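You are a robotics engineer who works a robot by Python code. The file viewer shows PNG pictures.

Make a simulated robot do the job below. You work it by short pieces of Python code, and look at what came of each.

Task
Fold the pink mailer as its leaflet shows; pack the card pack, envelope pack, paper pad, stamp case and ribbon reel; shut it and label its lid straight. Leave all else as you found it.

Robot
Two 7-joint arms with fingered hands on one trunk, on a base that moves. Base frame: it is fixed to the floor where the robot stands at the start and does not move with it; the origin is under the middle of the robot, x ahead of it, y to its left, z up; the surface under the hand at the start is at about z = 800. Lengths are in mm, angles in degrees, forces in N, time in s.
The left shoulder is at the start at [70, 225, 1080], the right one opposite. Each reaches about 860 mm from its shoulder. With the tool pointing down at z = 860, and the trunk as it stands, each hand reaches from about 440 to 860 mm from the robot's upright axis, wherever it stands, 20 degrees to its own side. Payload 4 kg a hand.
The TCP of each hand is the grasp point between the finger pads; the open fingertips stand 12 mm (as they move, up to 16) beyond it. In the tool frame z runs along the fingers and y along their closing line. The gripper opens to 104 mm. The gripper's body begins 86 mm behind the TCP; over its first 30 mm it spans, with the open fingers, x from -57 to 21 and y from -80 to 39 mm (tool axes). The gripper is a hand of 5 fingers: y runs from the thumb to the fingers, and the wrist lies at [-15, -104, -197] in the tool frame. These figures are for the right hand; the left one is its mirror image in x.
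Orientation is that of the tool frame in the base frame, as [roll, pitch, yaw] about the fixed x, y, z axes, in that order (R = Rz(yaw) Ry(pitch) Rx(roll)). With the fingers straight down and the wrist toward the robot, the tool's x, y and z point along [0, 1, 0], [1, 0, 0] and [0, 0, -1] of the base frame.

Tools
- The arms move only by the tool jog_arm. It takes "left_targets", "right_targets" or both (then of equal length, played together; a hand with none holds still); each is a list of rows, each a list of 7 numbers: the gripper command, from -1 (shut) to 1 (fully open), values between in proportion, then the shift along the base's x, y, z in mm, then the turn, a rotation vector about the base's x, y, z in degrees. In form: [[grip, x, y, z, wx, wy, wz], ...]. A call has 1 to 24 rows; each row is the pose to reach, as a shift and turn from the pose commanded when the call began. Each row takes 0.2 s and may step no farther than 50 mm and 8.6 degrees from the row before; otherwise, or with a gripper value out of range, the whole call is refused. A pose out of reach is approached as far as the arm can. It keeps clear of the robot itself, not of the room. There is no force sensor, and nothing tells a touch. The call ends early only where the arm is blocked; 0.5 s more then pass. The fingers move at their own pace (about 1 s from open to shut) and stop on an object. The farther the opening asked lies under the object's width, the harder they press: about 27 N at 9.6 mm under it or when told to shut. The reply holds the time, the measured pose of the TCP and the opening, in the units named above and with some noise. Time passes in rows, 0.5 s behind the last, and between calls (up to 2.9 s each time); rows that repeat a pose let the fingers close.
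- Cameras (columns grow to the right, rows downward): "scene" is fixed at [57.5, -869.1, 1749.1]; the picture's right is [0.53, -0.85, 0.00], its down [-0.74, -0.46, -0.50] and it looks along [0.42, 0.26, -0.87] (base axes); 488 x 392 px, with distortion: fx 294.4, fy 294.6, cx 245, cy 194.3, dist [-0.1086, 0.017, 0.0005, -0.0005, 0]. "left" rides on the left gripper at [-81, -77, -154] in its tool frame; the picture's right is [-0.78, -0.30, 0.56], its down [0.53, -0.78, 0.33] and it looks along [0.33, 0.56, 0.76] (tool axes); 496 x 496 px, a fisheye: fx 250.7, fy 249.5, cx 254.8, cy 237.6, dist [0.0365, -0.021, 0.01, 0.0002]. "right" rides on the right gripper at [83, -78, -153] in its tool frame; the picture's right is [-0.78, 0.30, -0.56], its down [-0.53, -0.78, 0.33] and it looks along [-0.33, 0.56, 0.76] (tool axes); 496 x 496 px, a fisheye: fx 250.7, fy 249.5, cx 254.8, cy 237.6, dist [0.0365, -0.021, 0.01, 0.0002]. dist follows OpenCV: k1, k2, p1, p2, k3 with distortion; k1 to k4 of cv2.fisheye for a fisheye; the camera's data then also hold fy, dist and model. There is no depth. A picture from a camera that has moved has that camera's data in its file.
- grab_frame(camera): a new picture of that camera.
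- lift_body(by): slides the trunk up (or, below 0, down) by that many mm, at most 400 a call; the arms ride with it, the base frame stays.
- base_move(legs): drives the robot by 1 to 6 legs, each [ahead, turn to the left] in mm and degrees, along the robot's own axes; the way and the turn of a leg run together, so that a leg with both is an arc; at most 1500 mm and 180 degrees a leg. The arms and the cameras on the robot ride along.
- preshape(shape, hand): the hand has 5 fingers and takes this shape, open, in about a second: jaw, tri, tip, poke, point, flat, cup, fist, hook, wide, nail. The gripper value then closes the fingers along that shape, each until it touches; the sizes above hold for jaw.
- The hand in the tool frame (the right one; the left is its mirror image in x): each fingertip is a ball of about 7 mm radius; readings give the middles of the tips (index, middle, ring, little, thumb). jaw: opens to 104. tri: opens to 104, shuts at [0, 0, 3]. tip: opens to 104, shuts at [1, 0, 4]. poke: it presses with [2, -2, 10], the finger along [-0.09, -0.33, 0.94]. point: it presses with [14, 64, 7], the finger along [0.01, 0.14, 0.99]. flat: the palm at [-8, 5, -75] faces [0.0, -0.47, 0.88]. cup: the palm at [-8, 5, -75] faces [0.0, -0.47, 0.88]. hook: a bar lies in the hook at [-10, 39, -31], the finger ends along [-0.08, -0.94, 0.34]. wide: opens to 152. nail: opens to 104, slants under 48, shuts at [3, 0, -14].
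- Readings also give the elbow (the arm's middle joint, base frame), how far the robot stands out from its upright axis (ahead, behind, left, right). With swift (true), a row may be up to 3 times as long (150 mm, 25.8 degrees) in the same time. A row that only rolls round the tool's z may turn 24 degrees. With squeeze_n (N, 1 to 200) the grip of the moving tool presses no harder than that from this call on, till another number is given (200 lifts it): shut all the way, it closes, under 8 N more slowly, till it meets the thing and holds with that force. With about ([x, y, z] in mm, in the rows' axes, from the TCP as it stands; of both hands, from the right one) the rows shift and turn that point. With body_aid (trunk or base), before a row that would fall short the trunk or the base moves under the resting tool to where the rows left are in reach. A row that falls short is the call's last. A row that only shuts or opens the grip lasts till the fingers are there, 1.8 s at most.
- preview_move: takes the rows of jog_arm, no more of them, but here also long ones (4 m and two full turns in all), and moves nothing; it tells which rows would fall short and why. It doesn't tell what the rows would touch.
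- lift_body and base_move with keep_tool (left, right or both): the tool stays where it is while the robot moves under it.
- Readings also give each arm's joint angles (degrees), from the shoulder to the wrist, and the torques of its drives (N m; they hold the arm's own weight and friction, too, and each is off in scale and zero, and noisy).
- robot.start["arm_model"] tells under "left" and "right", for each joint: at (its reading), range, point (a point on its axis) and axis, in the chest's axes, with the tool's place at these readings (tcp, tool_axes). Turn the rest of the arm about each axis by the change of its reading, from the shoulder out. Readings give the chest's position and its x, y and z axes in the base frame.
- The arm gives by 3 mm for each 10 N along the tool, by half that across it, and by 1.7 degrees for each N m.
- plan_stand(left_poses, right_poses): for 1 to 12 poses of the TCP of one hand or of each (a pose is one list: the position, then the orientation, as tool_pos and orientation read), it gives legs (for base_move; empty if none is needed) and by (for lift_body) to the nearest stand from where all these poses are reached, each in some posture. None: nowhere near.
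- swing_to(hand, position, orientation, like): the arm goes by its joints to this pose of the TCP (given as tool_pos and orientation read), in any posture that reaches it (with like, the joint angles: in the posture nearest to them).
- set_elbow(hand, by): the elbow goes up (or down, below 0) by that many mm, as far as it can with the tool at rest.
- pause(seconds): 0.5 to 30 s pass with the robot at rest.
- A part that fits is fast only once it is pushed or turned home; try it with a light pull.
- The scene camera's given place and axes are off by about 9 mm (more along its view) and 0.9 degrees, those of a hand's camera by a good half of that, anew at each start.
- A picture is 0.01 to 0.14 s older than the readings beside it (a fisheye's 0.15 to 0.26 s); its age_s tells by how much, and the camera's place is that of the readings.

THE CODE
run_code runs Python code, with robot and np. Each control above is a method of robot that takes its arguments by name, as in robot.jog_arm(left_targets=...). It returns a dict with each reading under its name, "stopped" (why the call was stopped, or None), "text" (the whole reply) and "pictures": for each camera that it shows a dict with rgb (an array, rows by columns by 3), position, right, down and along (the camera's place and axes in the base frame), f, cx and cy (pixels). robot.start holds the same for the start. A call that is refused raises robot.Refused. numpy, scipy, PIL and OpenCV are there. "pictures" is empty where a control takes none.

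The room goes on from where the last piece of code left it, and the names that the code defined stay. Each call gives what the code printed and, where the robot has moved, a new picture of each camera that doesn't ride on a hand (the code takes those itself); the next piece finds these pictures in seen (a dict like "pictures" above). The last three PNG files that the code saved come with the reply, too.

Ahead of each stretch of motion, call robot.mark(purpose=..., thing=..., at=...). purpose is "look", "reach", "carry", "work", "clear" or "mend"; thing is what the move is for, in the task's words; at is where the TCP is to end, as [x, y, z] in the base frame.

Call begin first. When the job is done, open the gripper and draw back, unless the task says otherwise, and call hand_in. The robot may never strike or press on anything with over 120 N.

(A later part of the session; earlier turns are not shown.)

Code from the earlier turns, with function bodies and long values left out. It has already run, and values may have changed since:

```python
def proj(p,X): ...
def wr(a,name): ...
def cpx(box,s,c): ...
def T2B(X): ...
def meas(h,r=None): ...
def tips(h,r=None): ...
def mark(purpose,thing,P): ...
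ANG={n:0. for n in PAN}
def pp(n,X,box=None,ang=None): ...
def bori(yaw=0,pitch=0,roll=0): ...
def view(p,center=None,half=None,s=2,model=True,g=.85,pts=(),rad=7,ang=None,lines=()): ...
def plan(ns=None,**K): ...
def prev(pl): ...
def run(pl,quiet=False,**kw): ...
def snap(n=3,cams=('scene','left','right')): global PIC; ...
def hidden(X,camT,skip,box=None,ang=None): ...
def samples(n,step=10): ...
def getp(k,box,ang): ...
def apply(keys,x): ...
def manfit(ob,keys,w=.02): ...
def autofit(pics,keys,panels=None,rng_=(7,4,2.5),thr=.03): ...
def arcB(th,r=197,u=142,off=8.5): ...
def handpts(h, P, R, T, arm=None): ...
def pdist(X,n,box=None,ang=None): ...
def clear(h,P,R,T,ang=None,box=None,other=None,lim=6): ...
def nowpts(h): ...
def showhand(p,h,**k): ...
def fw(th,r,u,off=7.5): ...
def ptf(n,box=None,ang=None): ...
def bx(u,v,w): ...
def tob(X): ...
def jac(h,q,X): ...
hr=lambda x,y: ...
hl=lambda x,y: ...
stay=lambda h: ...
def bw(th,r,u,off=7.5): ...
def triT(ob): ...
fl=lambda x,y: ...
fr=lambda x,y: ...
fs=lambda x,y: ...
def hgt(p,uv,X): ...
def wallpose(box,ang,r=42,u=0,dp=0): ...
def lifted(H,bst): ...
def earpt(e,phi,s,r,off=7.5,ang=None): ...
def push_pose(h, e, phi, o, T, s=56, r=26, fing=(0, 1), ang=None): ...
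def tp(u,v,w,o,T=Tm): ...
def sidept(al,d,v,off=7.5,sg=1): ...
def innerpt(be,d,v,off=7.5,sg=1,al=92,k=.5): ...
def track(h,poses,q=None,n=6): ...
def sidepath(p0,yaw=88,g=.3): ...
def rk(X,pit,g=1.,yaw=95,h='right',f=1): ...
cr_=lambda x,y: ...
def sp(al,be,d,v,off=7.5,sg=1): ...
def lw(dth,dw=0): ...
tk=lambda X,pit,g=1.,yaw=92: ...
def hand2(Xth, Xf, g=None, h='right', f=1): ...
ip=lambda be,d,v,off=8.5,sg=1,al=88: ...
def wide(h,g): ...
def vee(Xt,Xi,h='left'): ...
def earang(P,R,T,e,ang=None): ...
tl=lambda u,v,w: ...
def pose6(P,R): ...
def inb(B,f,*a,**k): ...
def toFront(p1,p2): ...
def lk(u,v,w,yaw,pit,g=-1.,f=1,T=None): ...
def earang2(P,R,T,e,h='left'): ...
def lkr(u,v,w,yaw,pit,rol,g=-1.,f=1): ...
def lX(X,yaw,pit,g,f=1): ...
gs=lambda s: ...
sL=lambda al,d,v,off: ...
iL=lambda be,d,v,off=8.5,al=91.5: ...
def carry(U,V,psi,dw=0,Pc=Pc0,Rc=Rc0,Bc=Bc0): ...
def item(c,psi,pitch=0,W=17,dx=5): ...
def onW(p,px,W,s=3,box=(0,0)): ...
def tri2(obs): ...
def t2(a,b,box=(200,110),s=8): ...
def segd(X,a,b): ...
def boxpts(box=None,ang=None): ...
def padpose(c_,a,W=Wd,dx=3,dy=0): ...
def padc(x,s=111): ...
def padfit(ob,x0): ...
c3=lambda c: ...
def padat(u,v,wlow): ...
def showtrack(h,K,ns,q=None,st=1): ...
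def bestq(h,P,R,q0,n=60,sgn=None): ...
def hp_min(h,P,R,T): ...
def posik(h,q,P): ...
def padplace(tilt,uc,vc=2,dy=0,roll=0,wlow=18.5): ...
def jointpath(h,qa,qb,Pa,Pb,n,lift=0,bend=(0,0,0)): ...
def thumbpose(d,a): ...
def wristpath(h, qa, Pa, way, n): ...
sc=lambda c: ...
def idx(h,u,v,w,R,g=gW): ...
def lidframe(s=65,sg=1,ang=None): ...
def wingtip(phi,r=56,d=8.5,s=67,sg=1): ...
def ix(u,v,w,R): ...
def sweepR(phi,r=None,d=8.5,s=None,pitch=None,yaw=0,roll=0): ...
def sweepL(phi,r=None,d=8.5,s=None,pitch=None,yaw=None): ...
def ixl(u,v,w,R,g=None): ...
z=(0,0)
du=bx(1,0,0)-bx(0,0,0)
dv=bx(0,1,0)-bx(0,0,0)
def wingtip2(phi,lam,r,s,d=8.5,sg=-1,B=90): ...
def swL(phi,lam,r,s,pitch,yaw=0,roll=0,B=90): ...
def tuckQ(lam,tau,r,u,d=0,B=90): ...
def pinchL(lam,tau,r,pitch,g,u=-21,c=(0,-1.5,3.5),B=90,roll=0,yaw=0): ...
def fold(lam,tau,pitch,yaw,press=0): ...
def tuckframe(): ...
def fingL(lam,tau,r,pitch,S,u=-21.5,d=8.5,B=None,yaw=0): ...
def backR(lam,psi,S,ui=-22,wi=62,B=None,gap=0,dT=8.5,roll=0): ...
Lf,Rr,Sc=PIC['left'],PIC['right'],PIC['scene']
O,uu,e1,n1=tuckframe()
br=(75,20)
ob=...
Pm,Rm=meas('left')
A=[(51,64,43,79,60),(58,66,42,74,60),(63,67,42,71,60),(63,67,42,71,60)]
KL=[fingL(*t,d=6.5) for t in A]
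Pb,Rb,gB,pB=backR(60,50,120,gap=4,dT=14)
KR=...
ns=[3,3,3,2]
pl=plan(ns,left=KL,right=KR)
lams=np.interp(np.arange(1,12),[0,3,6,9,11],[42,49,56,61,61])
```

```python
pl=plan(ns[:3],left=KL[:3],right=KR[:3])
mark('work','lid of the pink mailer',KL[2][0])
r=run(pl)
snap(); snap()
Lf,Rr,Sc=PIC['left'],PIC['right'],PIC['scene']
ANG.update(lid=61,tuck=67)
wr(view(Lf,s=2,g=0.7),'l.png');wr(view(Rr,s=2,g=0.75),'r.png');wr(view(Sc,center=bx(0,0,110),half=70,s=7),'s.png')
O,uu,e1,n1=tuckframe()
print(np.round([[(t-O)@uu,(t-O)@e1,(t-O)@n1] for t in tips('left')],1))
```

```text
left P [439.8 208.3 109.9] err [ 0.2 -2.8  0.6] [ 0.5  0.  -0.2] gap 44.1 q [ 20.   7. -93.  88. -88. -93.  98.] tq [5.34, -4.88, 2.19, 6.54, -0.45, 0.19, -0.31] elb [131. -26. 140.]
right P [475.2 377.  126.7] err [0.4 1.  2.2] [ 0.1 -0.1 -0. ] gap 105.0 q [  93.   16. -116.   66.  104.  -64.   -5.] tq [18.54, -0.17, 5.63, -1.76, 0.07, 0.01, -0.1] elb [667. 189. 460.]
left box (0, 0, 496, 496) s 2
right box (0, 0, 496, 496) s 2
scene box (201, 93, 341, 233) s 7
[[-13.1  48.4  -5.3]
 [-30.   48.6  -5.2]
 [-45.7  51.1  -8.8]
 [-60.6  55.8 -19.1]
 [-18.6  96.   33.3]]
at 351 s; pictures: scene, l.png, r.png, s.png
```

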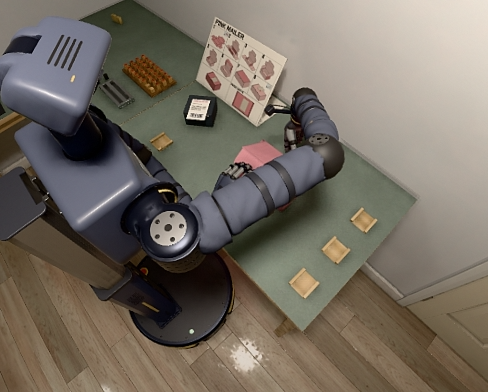

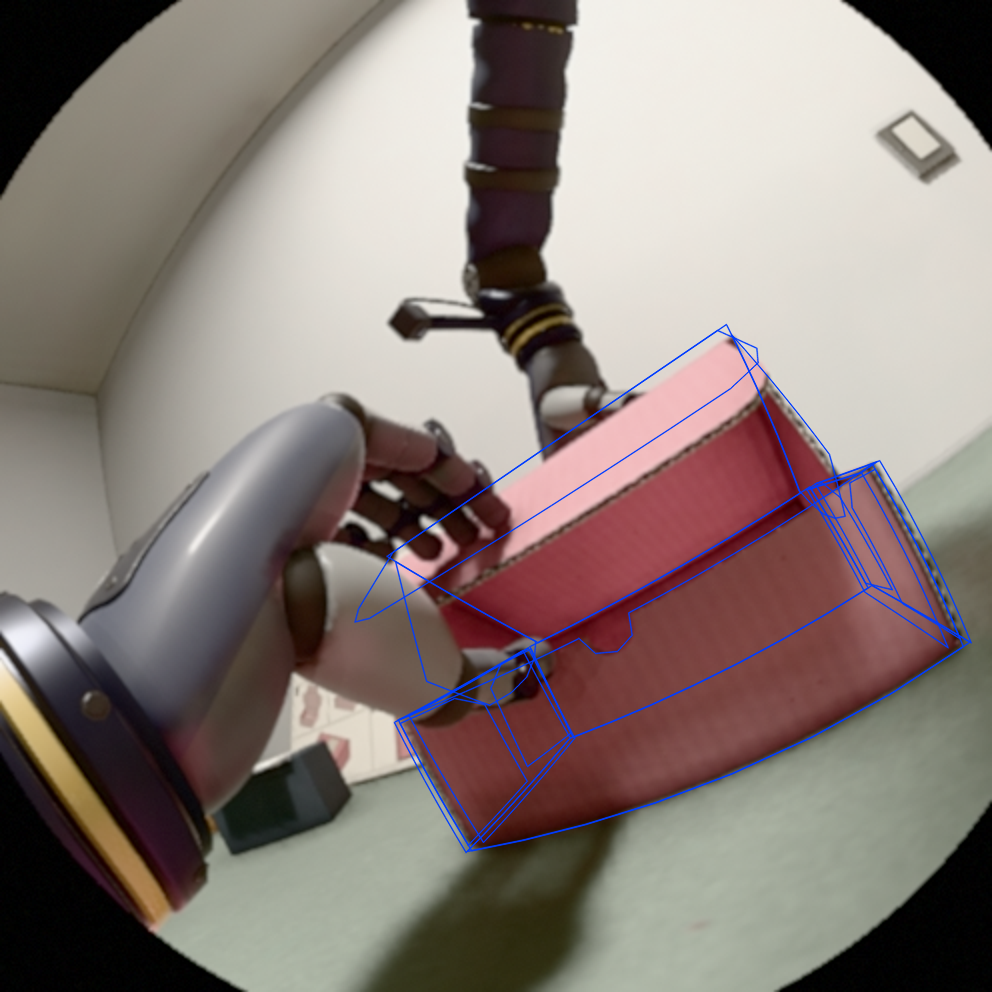

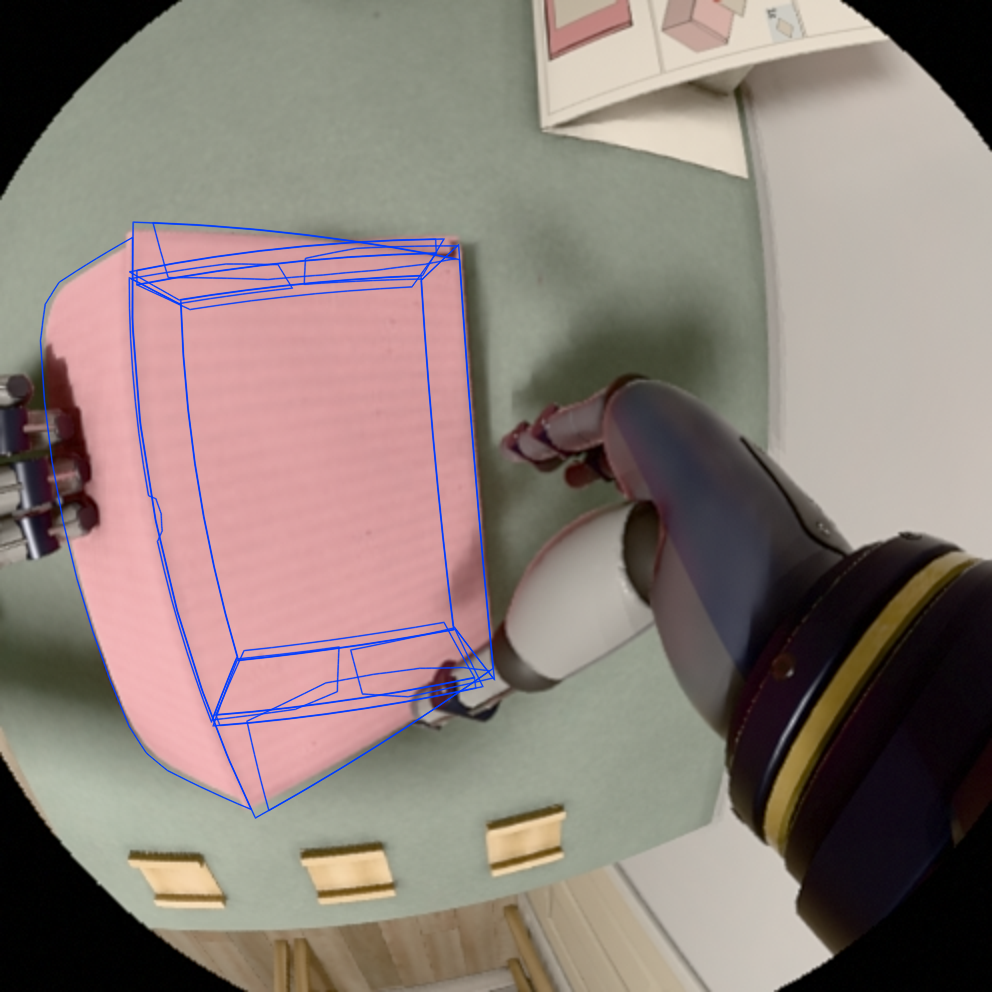

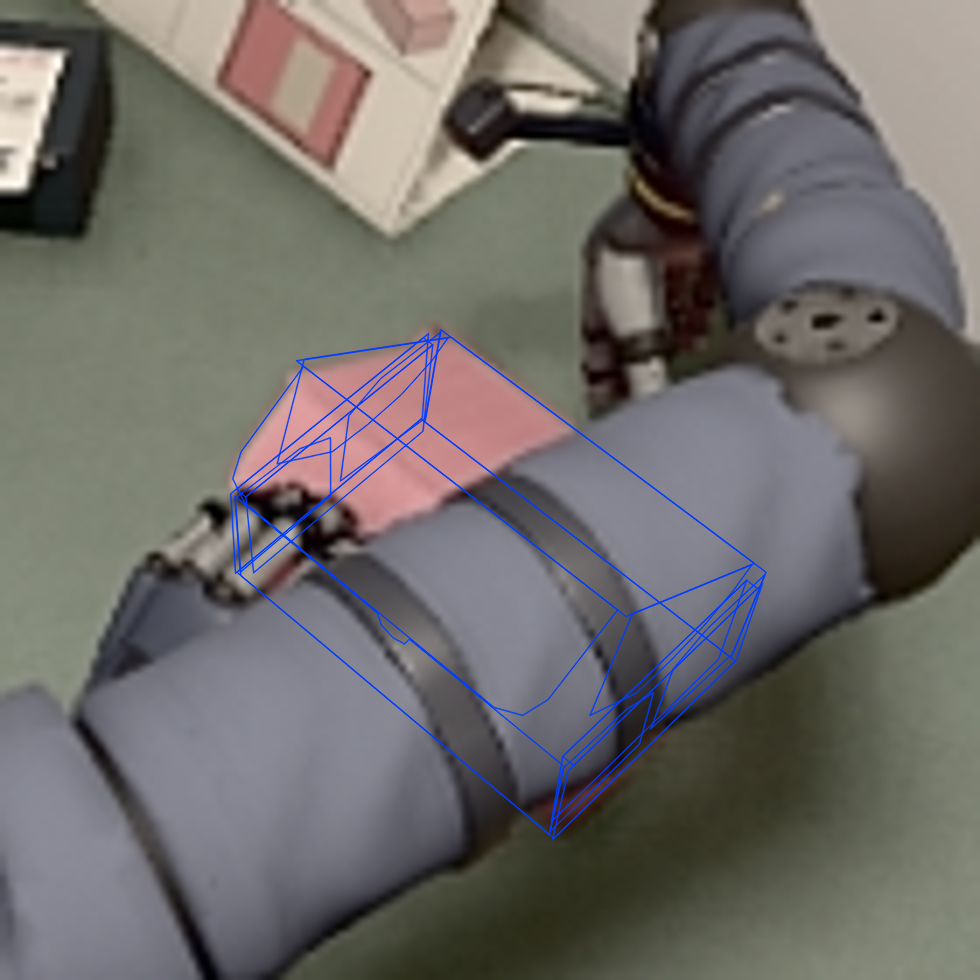

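```python
wr(view(Lf,center=bx(40,-70,100),half=120,s=4,g=0.7,model=False),'l.png');wr(view(Rr,center=bx(0,0,110),half=170,s=3,g=0.85,model=False),'r.png')
```

```text
left box (212, 137, 452, 377) s 4
right box (-23, 87, 317, 427) s 3
at 351 s; pictures: l.png, r.png
```

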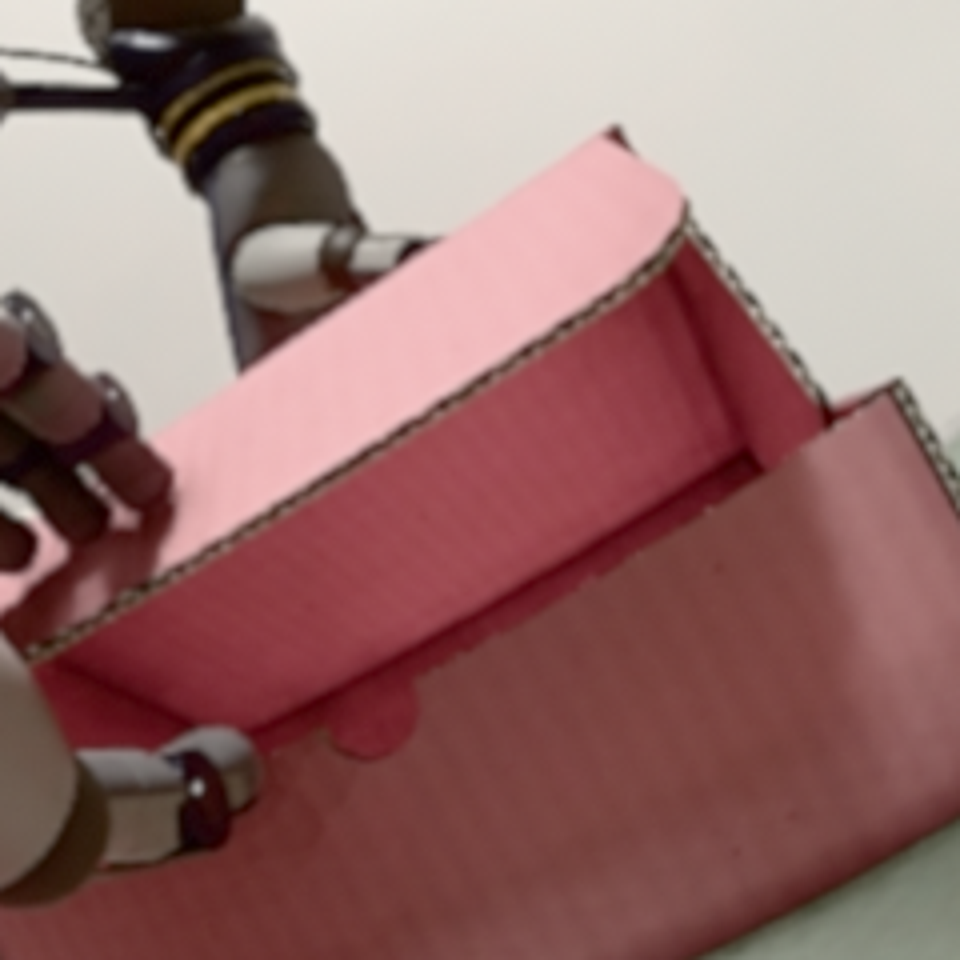

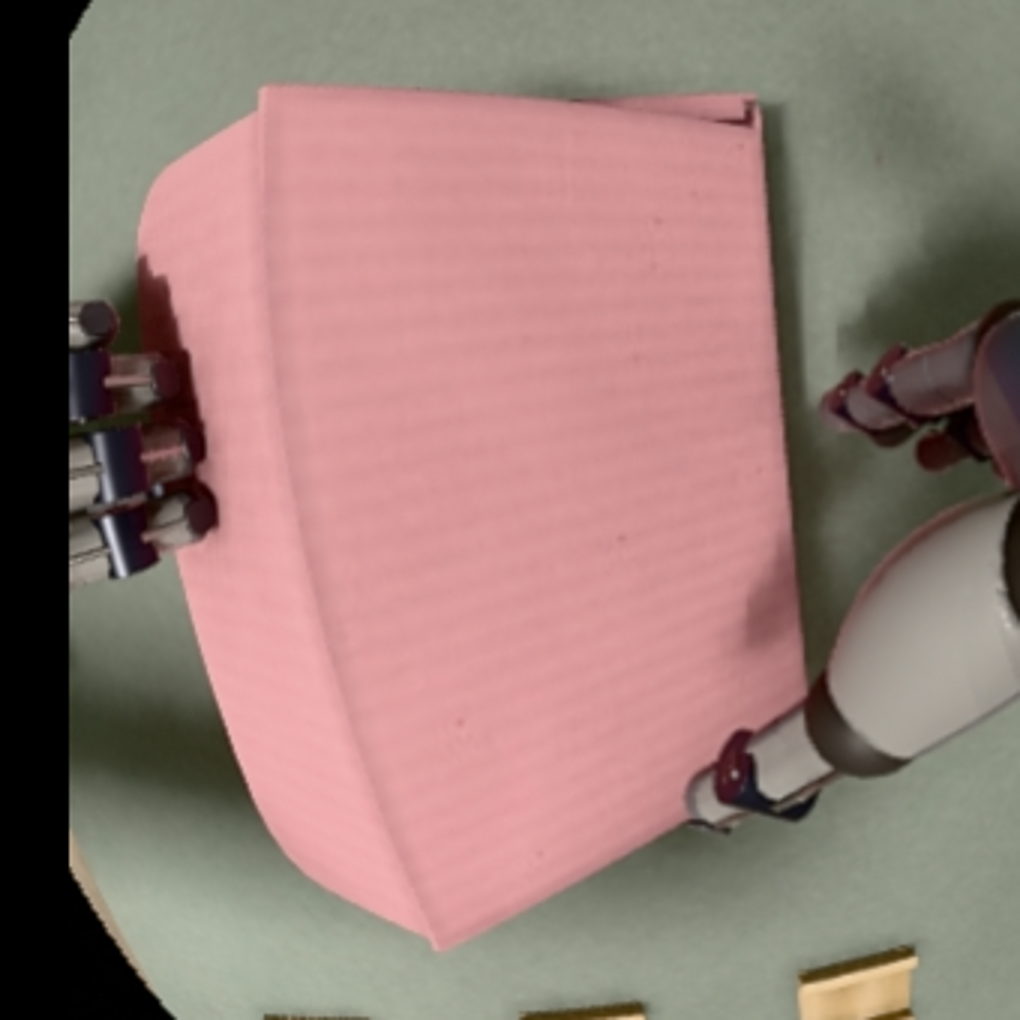

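```python
bl=(212,137); br=(-23,87)
# points on the tuck's free edge seen by the left camera
edge=[cpx(bl,4,c) for c in [(100,618),(300,497),(500,375),(600,310)]]
ob=[(Lf,'lid',[105,293.5,0],cpx(bl,4,(618,126))),(Rr,'lid',[-105.5,294,0],cpx(br,3,(263,88))),(Rr,'lid',[105.5,294,0],cpx(br,3,(442,950))),(Rr,'B',[-112.5,149,0],cpx(br,3,(757,104))),
    (Lf,'F',[112.5,-149,0],cpx(bl,4,(895,385))),(Lf,'F',[11,-149,0],cpx(bl,4,(415,672))),(Lf,'F',[112.5,-74,0],cpx(z,2,(960,645))),(Lf,'F',[-112.5,-74,0],cpx(z,2,(475,845))),(Lf,'F',[-112.5,-149,0],cpx(z,2,(407,727))),
    (Lf,'tuck',[95,358,0],cpx(bl,4,(685,228)))]
manfit(ob,['U','V','psi','B','lid','tuck'])
def edgefit(pic,pxs,key='tuck',y=363.5,pan='tuck'):
    def f(x):
        a=dict(ANG); a[key]=x[0]; L=np.array([proj(pic,pp(pan,np.array([u,y,0.]),ang=a)) for u in np.arange(-90,91,0.5)]).reshape(-1,2)
        return [np.min(np.linalg.norm(L-np.array(p),axis=1)) for p in pxs]
    xs=np.arange(ANG[key]-20,ANG[key]+20,0.5); c=[np.mean(f([x])) for x in xs]; i=int(np.argmin(c)); return xs[i],c[i]
print(edgefit(Lf,edge))
ANG['tuck']=edgefit(Lf,edge)[0]
wr(view(Lf,center=bx(40,-70,100),half=120,s=4,g=0.7),'l.png');wr(view(Rr,center=bx(0,0,110),half=170,s=3,g=0.85),'r.png')
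O,uu,e1,n1=tuckframe()
print(np.round([[(t-O)@uu,(t-O)@e1,(t-O)@n1] for t in tips('left')],1)); print(np.round(tob(O),1),np.round(tob(O+70*e1),1)); print(np.round([tob(t) for t in tips('right')],1))
```

```text
{'U': 454.2, 'V': 306.5, 'psi': 2.5, 'B': 85.7, 'lid': 62.7, 'tuck': 65.7} [ 0.9 -1.4  0.2 -2.3 -0.2 -0.3  1.  -0.2 -1.5 -0.6 -0.9  0.5 -0.8 -0.4 -0.3  0.9 -2.7 -4.9  3.6 -1.9]
(np.float64(45.74035852073672), np.float64(412.67638468813635))
left box (212, 137, 452, 377) s 4
right box (-19, 86, 321, 426) s 3
[[-12.8  42.6   3.8]
 [-29.7  42.7   3.9]
 [-45.4  46.3   1.3]
 [-60.4  53.9  -7.1]
 [-18.4  76.2  55.1]]
[  0.  -43.6 151.4] [  -0.  -111.4  134.2]
[[-13.8  94.4  92.6]
 [ -6.4 109.4  91.8]
 [  4.5 123.3  93.9]
 [  6.6 140.8 111. ]
 [ 63.4  36.5 159.3]]
at 351 s; pictures: l.png, r.png
```

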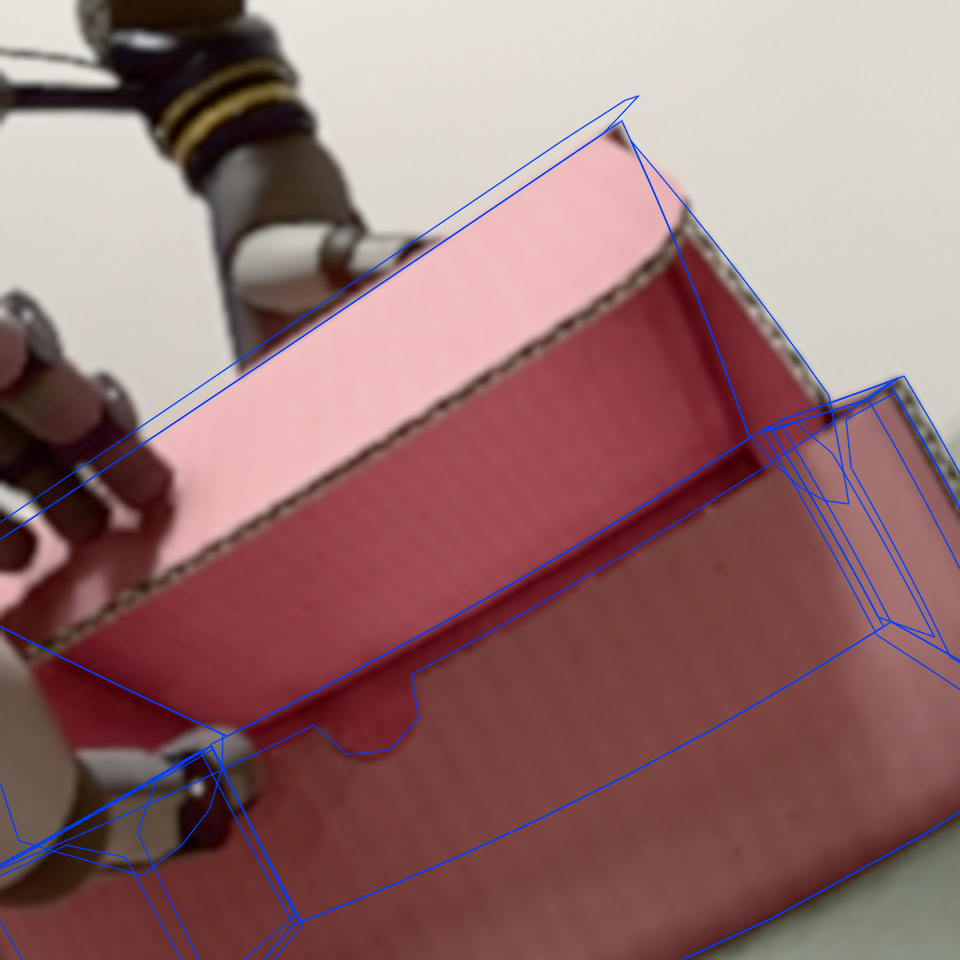

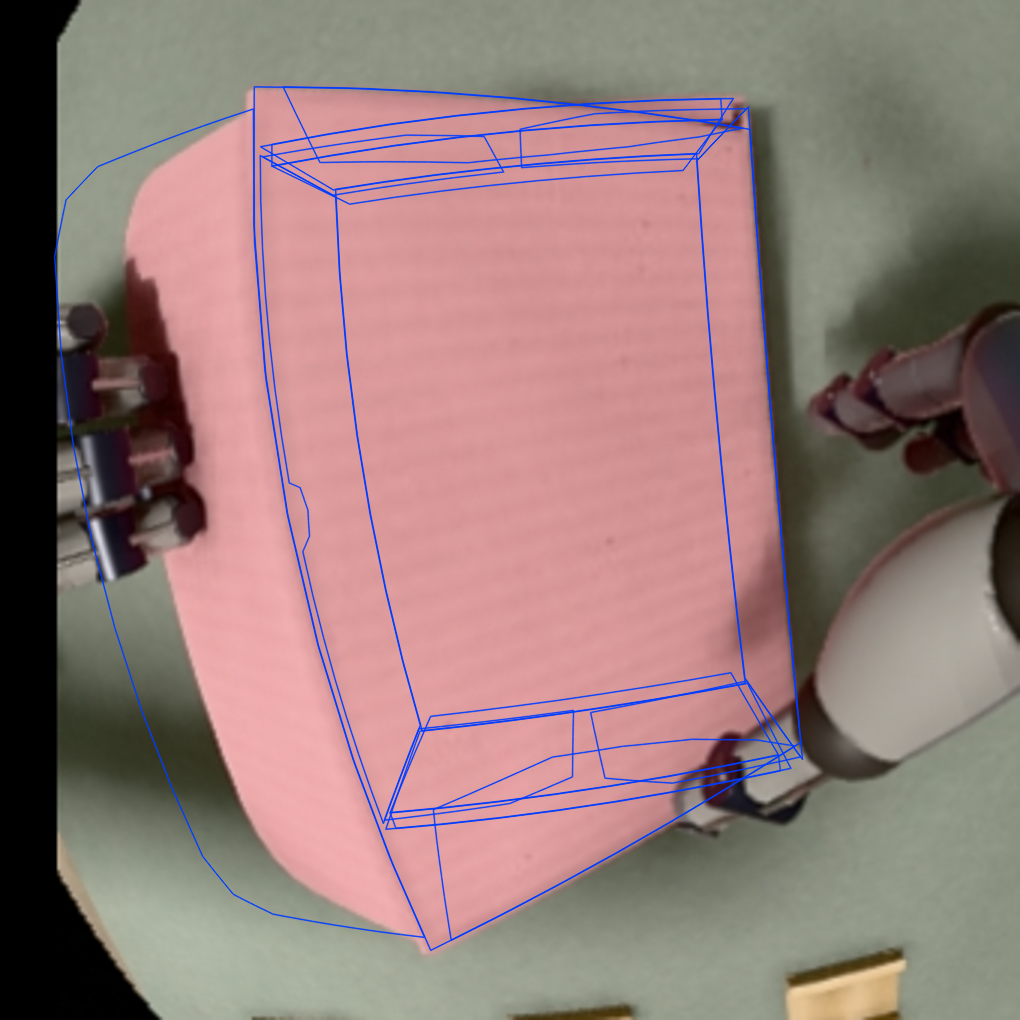

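```python
ANG['tuck']=66
X=pp('F',np.array([112.5,-149,0.]))
print(proj(Lf,X),proj(Lf,T2B(X)),cpx(bl,4,(895,385)))
def edgefit(pic,pxs,key='tuck',y=363.5,pan='tuck'):
    def f(x):
        a=dict(ANG); a[key]=x[0]; A_,B_=pp(pan,np.array([-90,y,0.]),ang=a),pp(pan,np.array([90,y,0.]),ang=a)
        L=np.array([np.ravel(proj(pic,T2B(A_+(B_-A_)*t))) for t in np.linspace(0,1,300)])
        return [np.min(np.linalg.norm(L-np.array(p),axis=1)) for p in pxs]
    xs=np.arange(ANG[key]-8,ANG[key]+8,0.5); c=[np.mean(f([x])) for x in xs]; i=int(np.argmin(c)); return xs[i],c[i]
t=edgefit(Lf,edge); print(t); ANG['tuck']=t[0]
wr(view(Lf,center=bx(40,-70,100),half=120,s=4,g=0.7),'l.png');wr(view(Rr,center=bx(0,0,110),half=170,s=3,g=0.85),'r.png')
O,uu,e1,n1=tuckframe()
print(np.round([[(t-O)@uu,(t-O)@e1,(t-O)@n1] for t in tips('left')],1)); print(np.round(tob(O),1),np.round(tob(O+70*e1),1)); print(np.round([tob(t) for t in tips('left')],1))
```

```text
[148.8 627.9] [429.3 229.3] [435.2 232.8]
(np.float64(67.5), np.float64(0.5848502627895373))
left box (212, 137, 452, 377) s 4
right box (-19, 86, 321, 426) s 3
[[-12.8  41.  -12.3]
 [-29.7  41.2 -12.2]
 [-45.4  43.5 -16. ]
 [-60.4  47.4 -26.6]
 [-18.4  91.2  22.9]]
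[  0.  -43.6 151.4] [   0.  -100.2  110.3]
[[ -12.8  -84.   137.2]
 [ -29.7  -84.1  137.1]
 [ -45.4  -88.1  138.8]
 [ -60.4  -97.6  145. ]
 [ -18.4 -103.9   79.3]]
at 351 s; pictures: l.png, r.png
```

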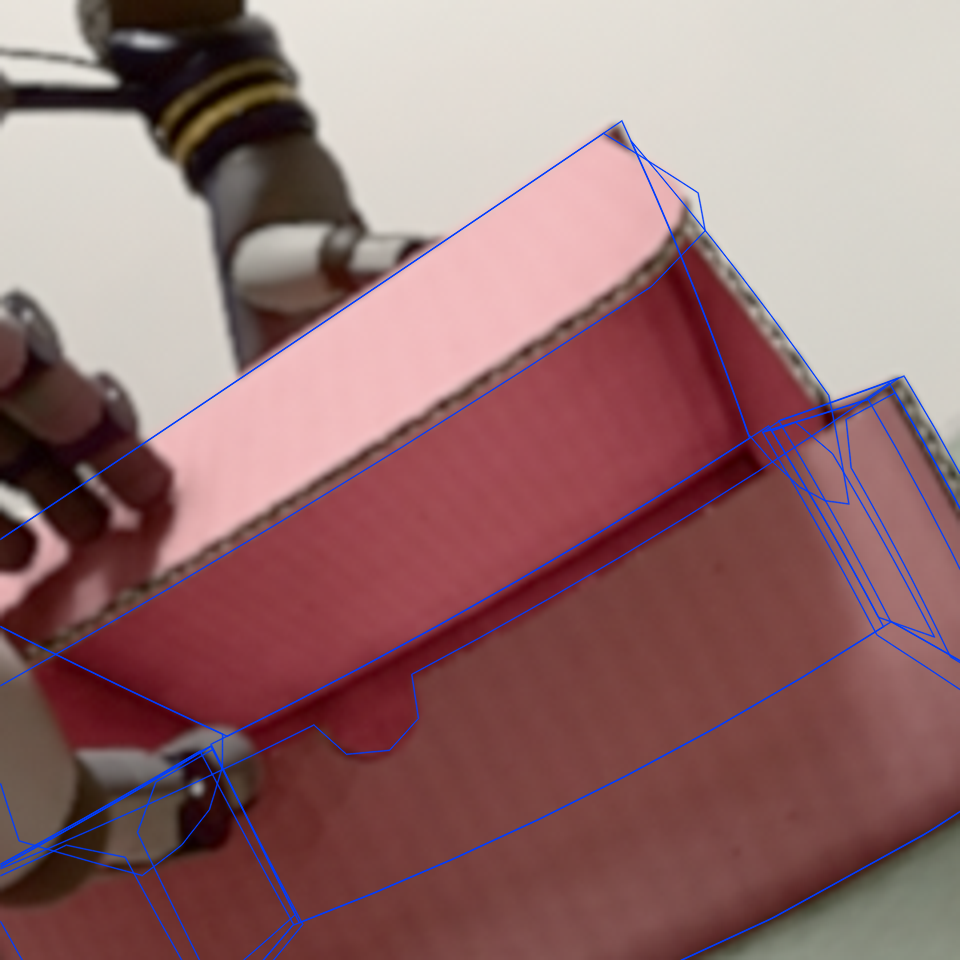

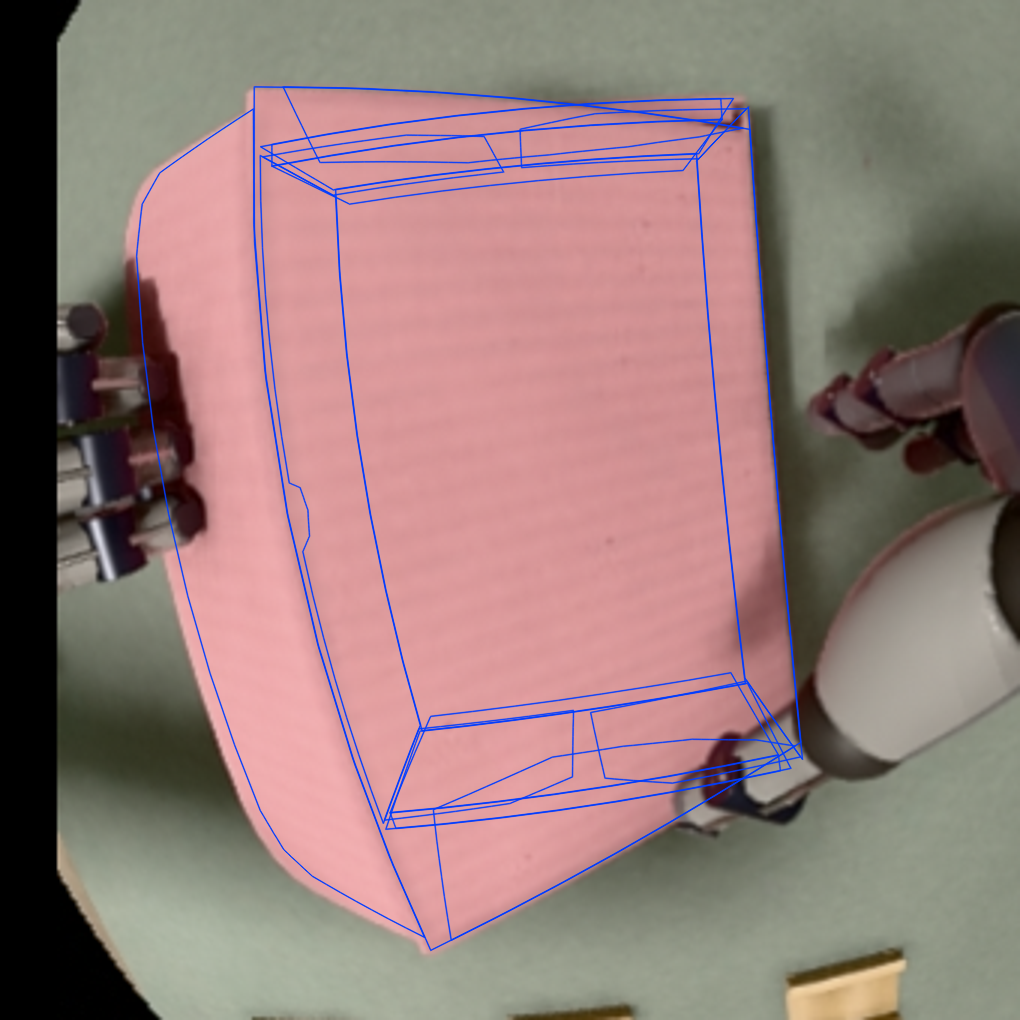

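```python
ANG['tuck']=65
Pb,Rb,gB,pB=backR(63,50,120,ui=-20,gap=0.5,dT=8.5); Pb=Pb-np.array([0.4,1,2.])
Pb0=Pb+np.array([0,0,12.])+4*dv
A=[(63,74,41,68,60),(63,84,40,63,60),(63,94,39,59,60),(63,103,39,55,60)]
KL=[stay('left'),stay('left')]+[(P+1.5*dv,R,g) for P,R,g in [fingL(*t,d=8.5) for t in A]]
KR=[(Pb0,Rb,gB)]+[(Pb,Rb,gB)]*5
ns=[2,2,1,1,1,2]
pl=plan(ns,left=KL,right=KR)
print(prev(pl)['text'][:60])
for t,(P,R,g) in zip(A,KL[2:]):
    a=dict(ANG); a.update(lid=t[0],tuck=t[1]); print(np.round(tob(P)),clear('left',P,R,wide('left',g),ang=a,lim=20),np.round(tob(pp('tuck',np.array([0,363.5,0.]),ang=a))))
for P,R,g in pl['right'][:4]: print(np.round(tob(P)),clear('right',P,R,wide('right',g),lim=10))
```

```text
9 rows: every row is in reach
left fingertips at the last pose, as now bent (base frame): [[553.0, -610.0, 916.0], [556.0, -593.0, 916.0], [557.0, -577.0, 919.0], [552.0, -560.0, 927.0], [520.0, -596.0, 866.0]]
right fingertips at the last pose, as now bent (base frame): [[698.0, -637.0, 862.0], [712.0, -648.0, 861.0], [723.0, -660.0, 864.0], [738.0, -668.0, 882.0], [621.0, -703.0, 919.0]]
every row is in reach
left fingertips at the last pose, as n
[-19. -93. 103.] {'F:th': 19.3, 'tuck:f2': 3.6, 'tuck:f3': 17.1, 'tuck:f0': -0.1, 'tuck:f1': -0.5} [ -0. -95. 103.]
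[-19. -90.  99.] {'F:th': 19.2, 'tuck:f2': 3.5, 'tuck:f3': 18.2, 'tuck:f0': -0.2, 'tuck:f1': -0.7} [ -0. -86.  95.]
[-19. -86.  96.] {'F:th': 17.3, 'tuck:f2': 3.1, 'tuck:f3': 18.2, 'tuck:f0': -0.4, 'tuck:f1': -0.8} [  0. -76.  89.]
[-19. -83.  94.] {'F:th': 15.6, 'tuck:f2': 2.7, 'tuck:f3': 17.1, 'tuck:f0': -0.5, 'tuck:f1': -0.9} [  0. -66.  84.]
[ 23.  65. 114.] {'B:f0': 7.1, 'lid:f0': 7.1}
[ 23.  62. 103.] {'B:f0': 3.5, 'lid:f0': 3.9}
[23. 59. 95.] {'B:f0': 1.5, 'lid:th': 2.4, 'lid:f0': 2.2}
[23. 58. 91.] {'B:f0': 0.4, 'lid:th': -1.8, 'lid:f0': 1.6}
at 351 s; pictures: scene
```

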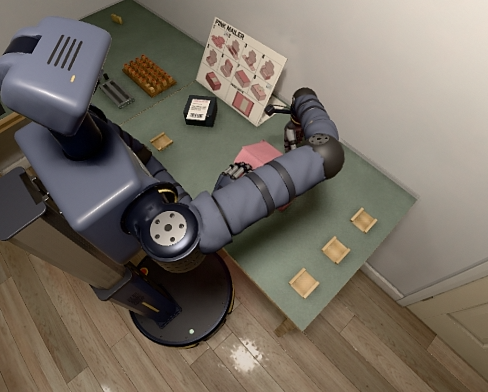

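```python
Pb=Pb+np.array([0,0,1.5]); Pb0=Pb+np.array([0,0,11.])+5*dv
KR=[(Pb0,Rb,gB)]+[(Pb,Rb,gB)]*5
pl=plan(ns,left=KL,right=KR)
mark('work','tuck flap of the pink mailer',KL[-1][0])
r=run(pl)
snap(); snap()
Lf,Rr,Sc=PIC['left'],PIC['right'],PIC['scene']
ANG.update(lid=63,tuck=101)
wr(view(Lf,center=bx(40,-70,100),half=120,s=4,g=0.7,model=False),'l.png');wr(view(Lf,center=bx(40,-70,100),half=120,s=4,g=0.7),'l2.png');wr(view(Rr,s=2,g=0.85),'r.png')
O,uu,e1,n1=tuckframe()
print(np.round([[(t-O)@uu,(t-O)@e1,(t-O)@n1] for t in tips('left')],1)); print(np.round([tob(t) for t in tips('right')],1))
```

```text
left P [439.9 218.7  94.3] err [ 1.1 -4.1  0.1] [ 0.1 -0.1 -0.3] gap 44.2 q [ 19.   8. -87.  97. -73. -88.  90.] tq [6.14, -4.07, 4.05, 5.56, -0.59, -0.18, -0.45] elb [124. -32. 141.]
right P [476.7 368.5  93.2] err [2.  3.2 1.1] [ 0.5 -0.  -0.6] gap 106.1 q [  91.   19. -118.   72.  100.  -55.   -1.] tq [15.84, -0.78, 4.92, 1.26, 0.77, -0.41, -0.08] elb [690. 188. 450.]
left box (194, 115, 434, 355) s 4
left box (194, 115, 434, 355) s 4
right box (0, 0, 496, 496) s 2
[[-12.4  40.4 -10.7]
 [-28.4  41.8 -10.7]
 [-44.8  38.5 -13.6]
 [-59.8  32.9 -23.4]
 [-17.8  97.8 -24.6]]
[[-18.6  93.2  63.5]
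 [ -7.3 103.2  63.3]
 [  3.9 117.   65.6]
 [  7.3 133.2  83.6]
 [ 66.3  25.6 120.7]]
at 354 s; pictures: scene, l.png, l2.png, r.png
```

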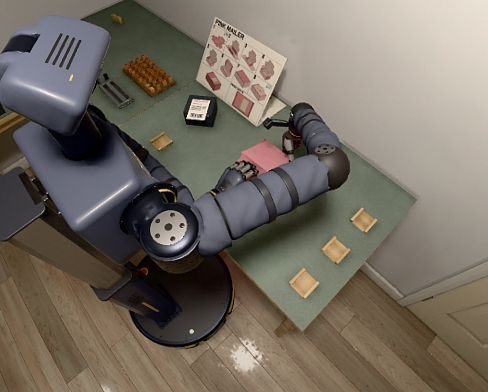

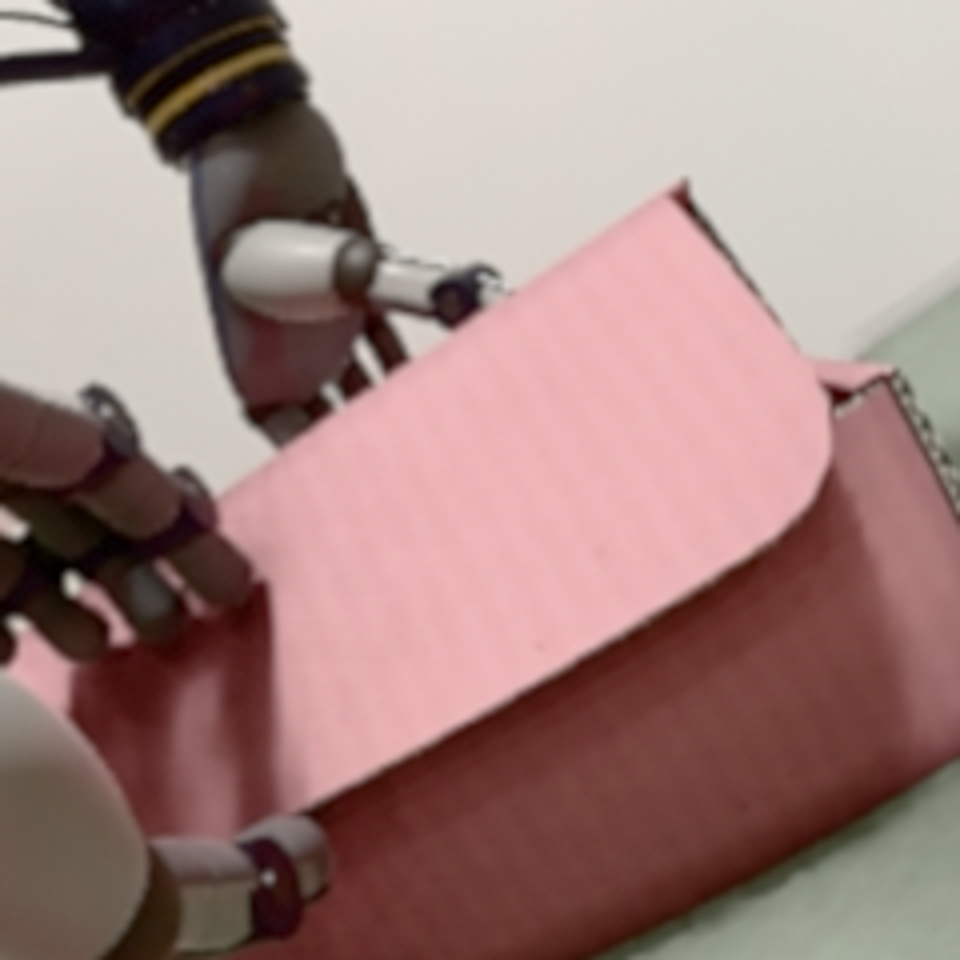

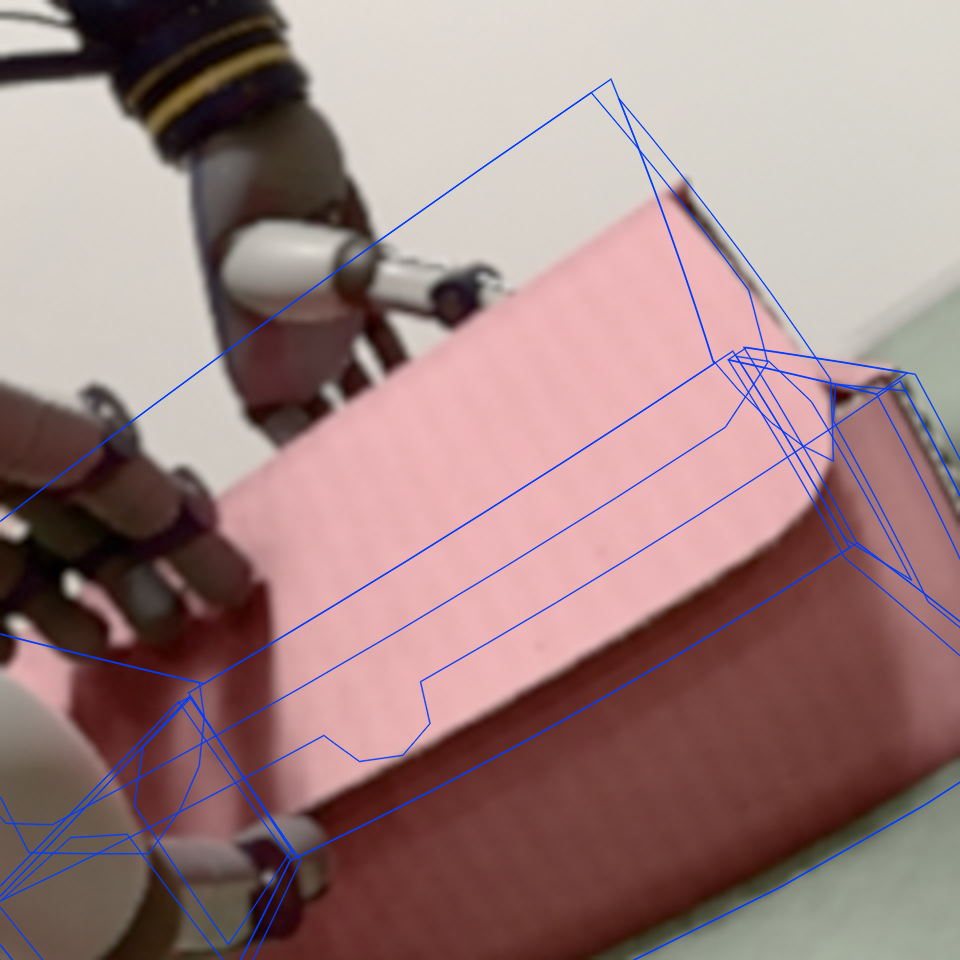

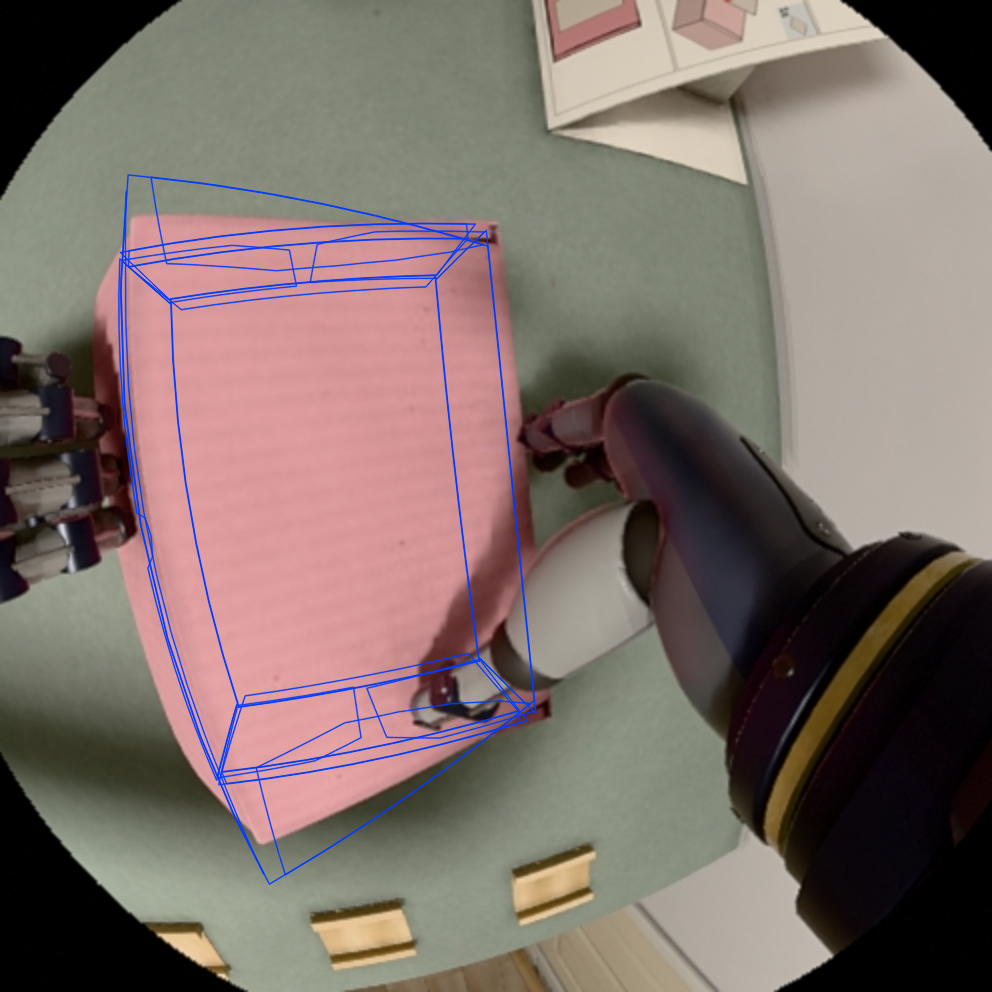

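```python
bl=(194,115)
ANG.update(lid=73,tuck=82)
ob=[(Lf,'lid',[105,293.5,0],cpx(bl,4,(686,182))),(Rr,'lid',[-105.5,294,0],cpx(z,2,(134,216))),(Rr,'lid',[105.5,294,0],cpx(z,2,(262,843))),(Rr,'B',[-112.5,149,0],cpx(z,2,(498,229))),(Rr,'B',[112.5,149,0],cpx(z,2,(550,710))),
    (Lf,'F',[112.5,-149,0],cpx(bl,4,(893,376))),(Lf,'tuck',[94,357.5,0],cpx(bl,4,(826,470)))]
manfit(ob,['U','V','psi','B','lid','tuck'])
wr(view(Lf,s=2,g=0.7),'l2.png');wr(view(Rr,s=2,g=0.85),'r.png')
O,uu,e1,n1=tuckframe()
print(np.round([[(t-O)@uu,(t-O)@e1,(t-O)@n1] for t in tips('left')],1)); print(np.round(tob(O),1),np.round(tob(O+70*e1),1)); print(np.round([tob(t) for t in tips('left')],1)); print(np.round([tob(t) for t in tips('right')],1))
```

```text
{'U': 454.6, 'V': 312.2, 'psi': 3.1, 'B': 84.7, 'lid': 74.5, 'tuck': 104.4} [ 0.6 -3.  -0.1 -0.1 -0.1 -1.   0.3  0.6  0.2 -1.2  0.  -0.5 -0.4  1.8]
left box (0, 0, 496, 496) s 2
right box (0, 0, 496, 496) s 2
[[-13.9  12.5 -18.2]
 [-29.9  13.8 -18.3]
 [-46.3   9.9 -20.1]
 [-61.3   2.1 -28.2]
 [-19.6  64.8 -45.3]]
[  0.  -54.1 127. ] [  0.  -61.9  57.4]
[[ -13.9  -73.6  116.6]
 [ -29.9  -73.9  115.3]
 [ -46.3  -75.2  119.4]
 [ -61.3  -82.3  128. ]
 [ -19.6 -106.3   67.6]]
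[[-18.4  87.7  63.5]
 [ -7.   97.6  63.3]
 [  4.4 111.2  65.6]
 [  8.  127.4  83.6]
 [ 65.8  19.3 120.7]]
at 354 s; pictures: l2.png, r.png
```

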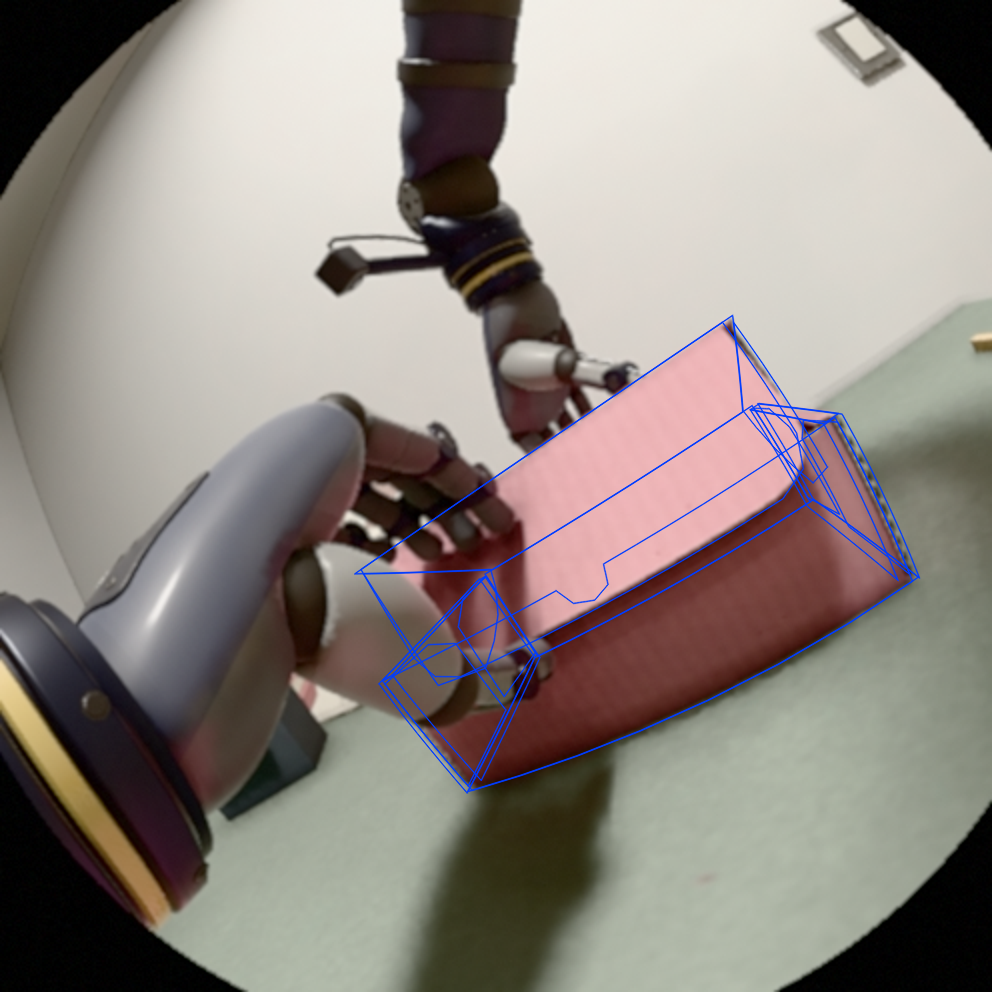

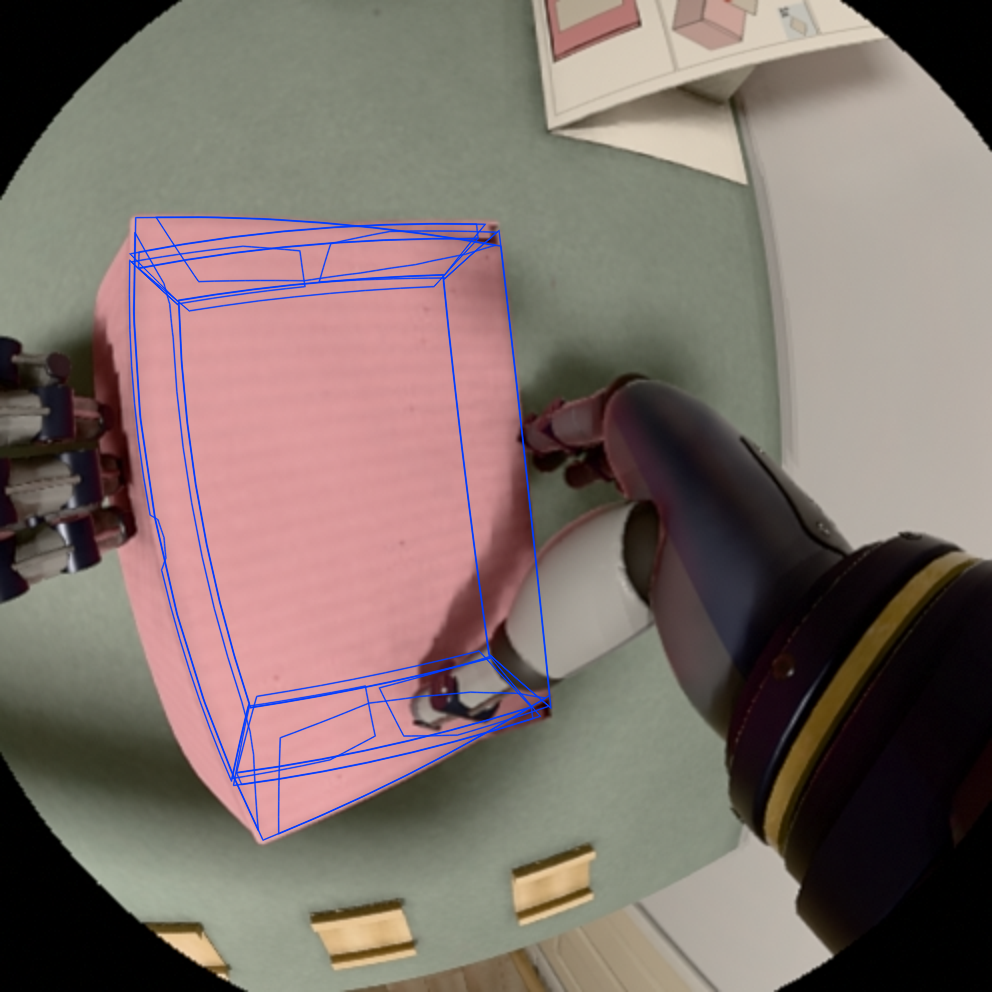

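```python
ANG.update(tuck=82)
ob+= [(Rr,'tuck',[-94,357.5,0],cpx(z,2,(100,290))),(Rr,'tuck',[94,357.5,0],cpx(z,2,(197,770)))]
manfit(ob,['U','V','psi','B','lid','tuck'])
wr(view(Lf,s=2,g=0.7),'l2.png');wr(view(Rr,s=2,g=0.85),'r.png')
O,uu,e1,n1=tuckframe()
print(np.round([[(t-O)@uu,(t-O)@e1,(t-O)@n1] for t in tips('left')],1)); print(np.round(tob(O),1),np.round(tob(O+70*e1),1)); print(np.round([tob(t) for t in tips('left')],1)); print(np.round([tob(t) for t in tips('right')],1))
```

```text
{'U': 453.8, 'V': 310.4, 'psi': 3.0, 'B': 83.2, 'lid': 75.5, 'tuck': 78.7} [ -1.3  -3.4   0.9  -2.5  -0.1  -1.    0.6   0.   -0.   -1.8  -0.1   0.4   1.9  -4.9   1.1   9.   -3.4 -11.3]
left box (0, 0, 496, 496) s 2
right box (0, 0, 496, 496) s 2
[[-12.8  20.5 -10.8]
 [-28.8  21.8 -10.3]
 [-45.3  19.1 -13.7]
 [-60.3  15.7 -24.4]
 [-18.5  79.5 -11.9]]
[ -0.  -51.7 128. ] [  0.  -89.5  69.1]
[[ -12.8  -71.8  116.6]
 [ -28.8  -72.2  115.3]
 [ -45.3  -73.6  119.4]
 [ -60.3  -80.7  128. ]
 [ -18.5 -104.6   67.6]]
[[-17.8  89.4  63.5]
 [ -6.3  99.4  63.3]
 [  4.9 113.   65.6]
 [  8.5 129.2  83.6]
 [ 66.6  21.2 120.7]]
at 354 s; pictures: l2.png, r.png
```

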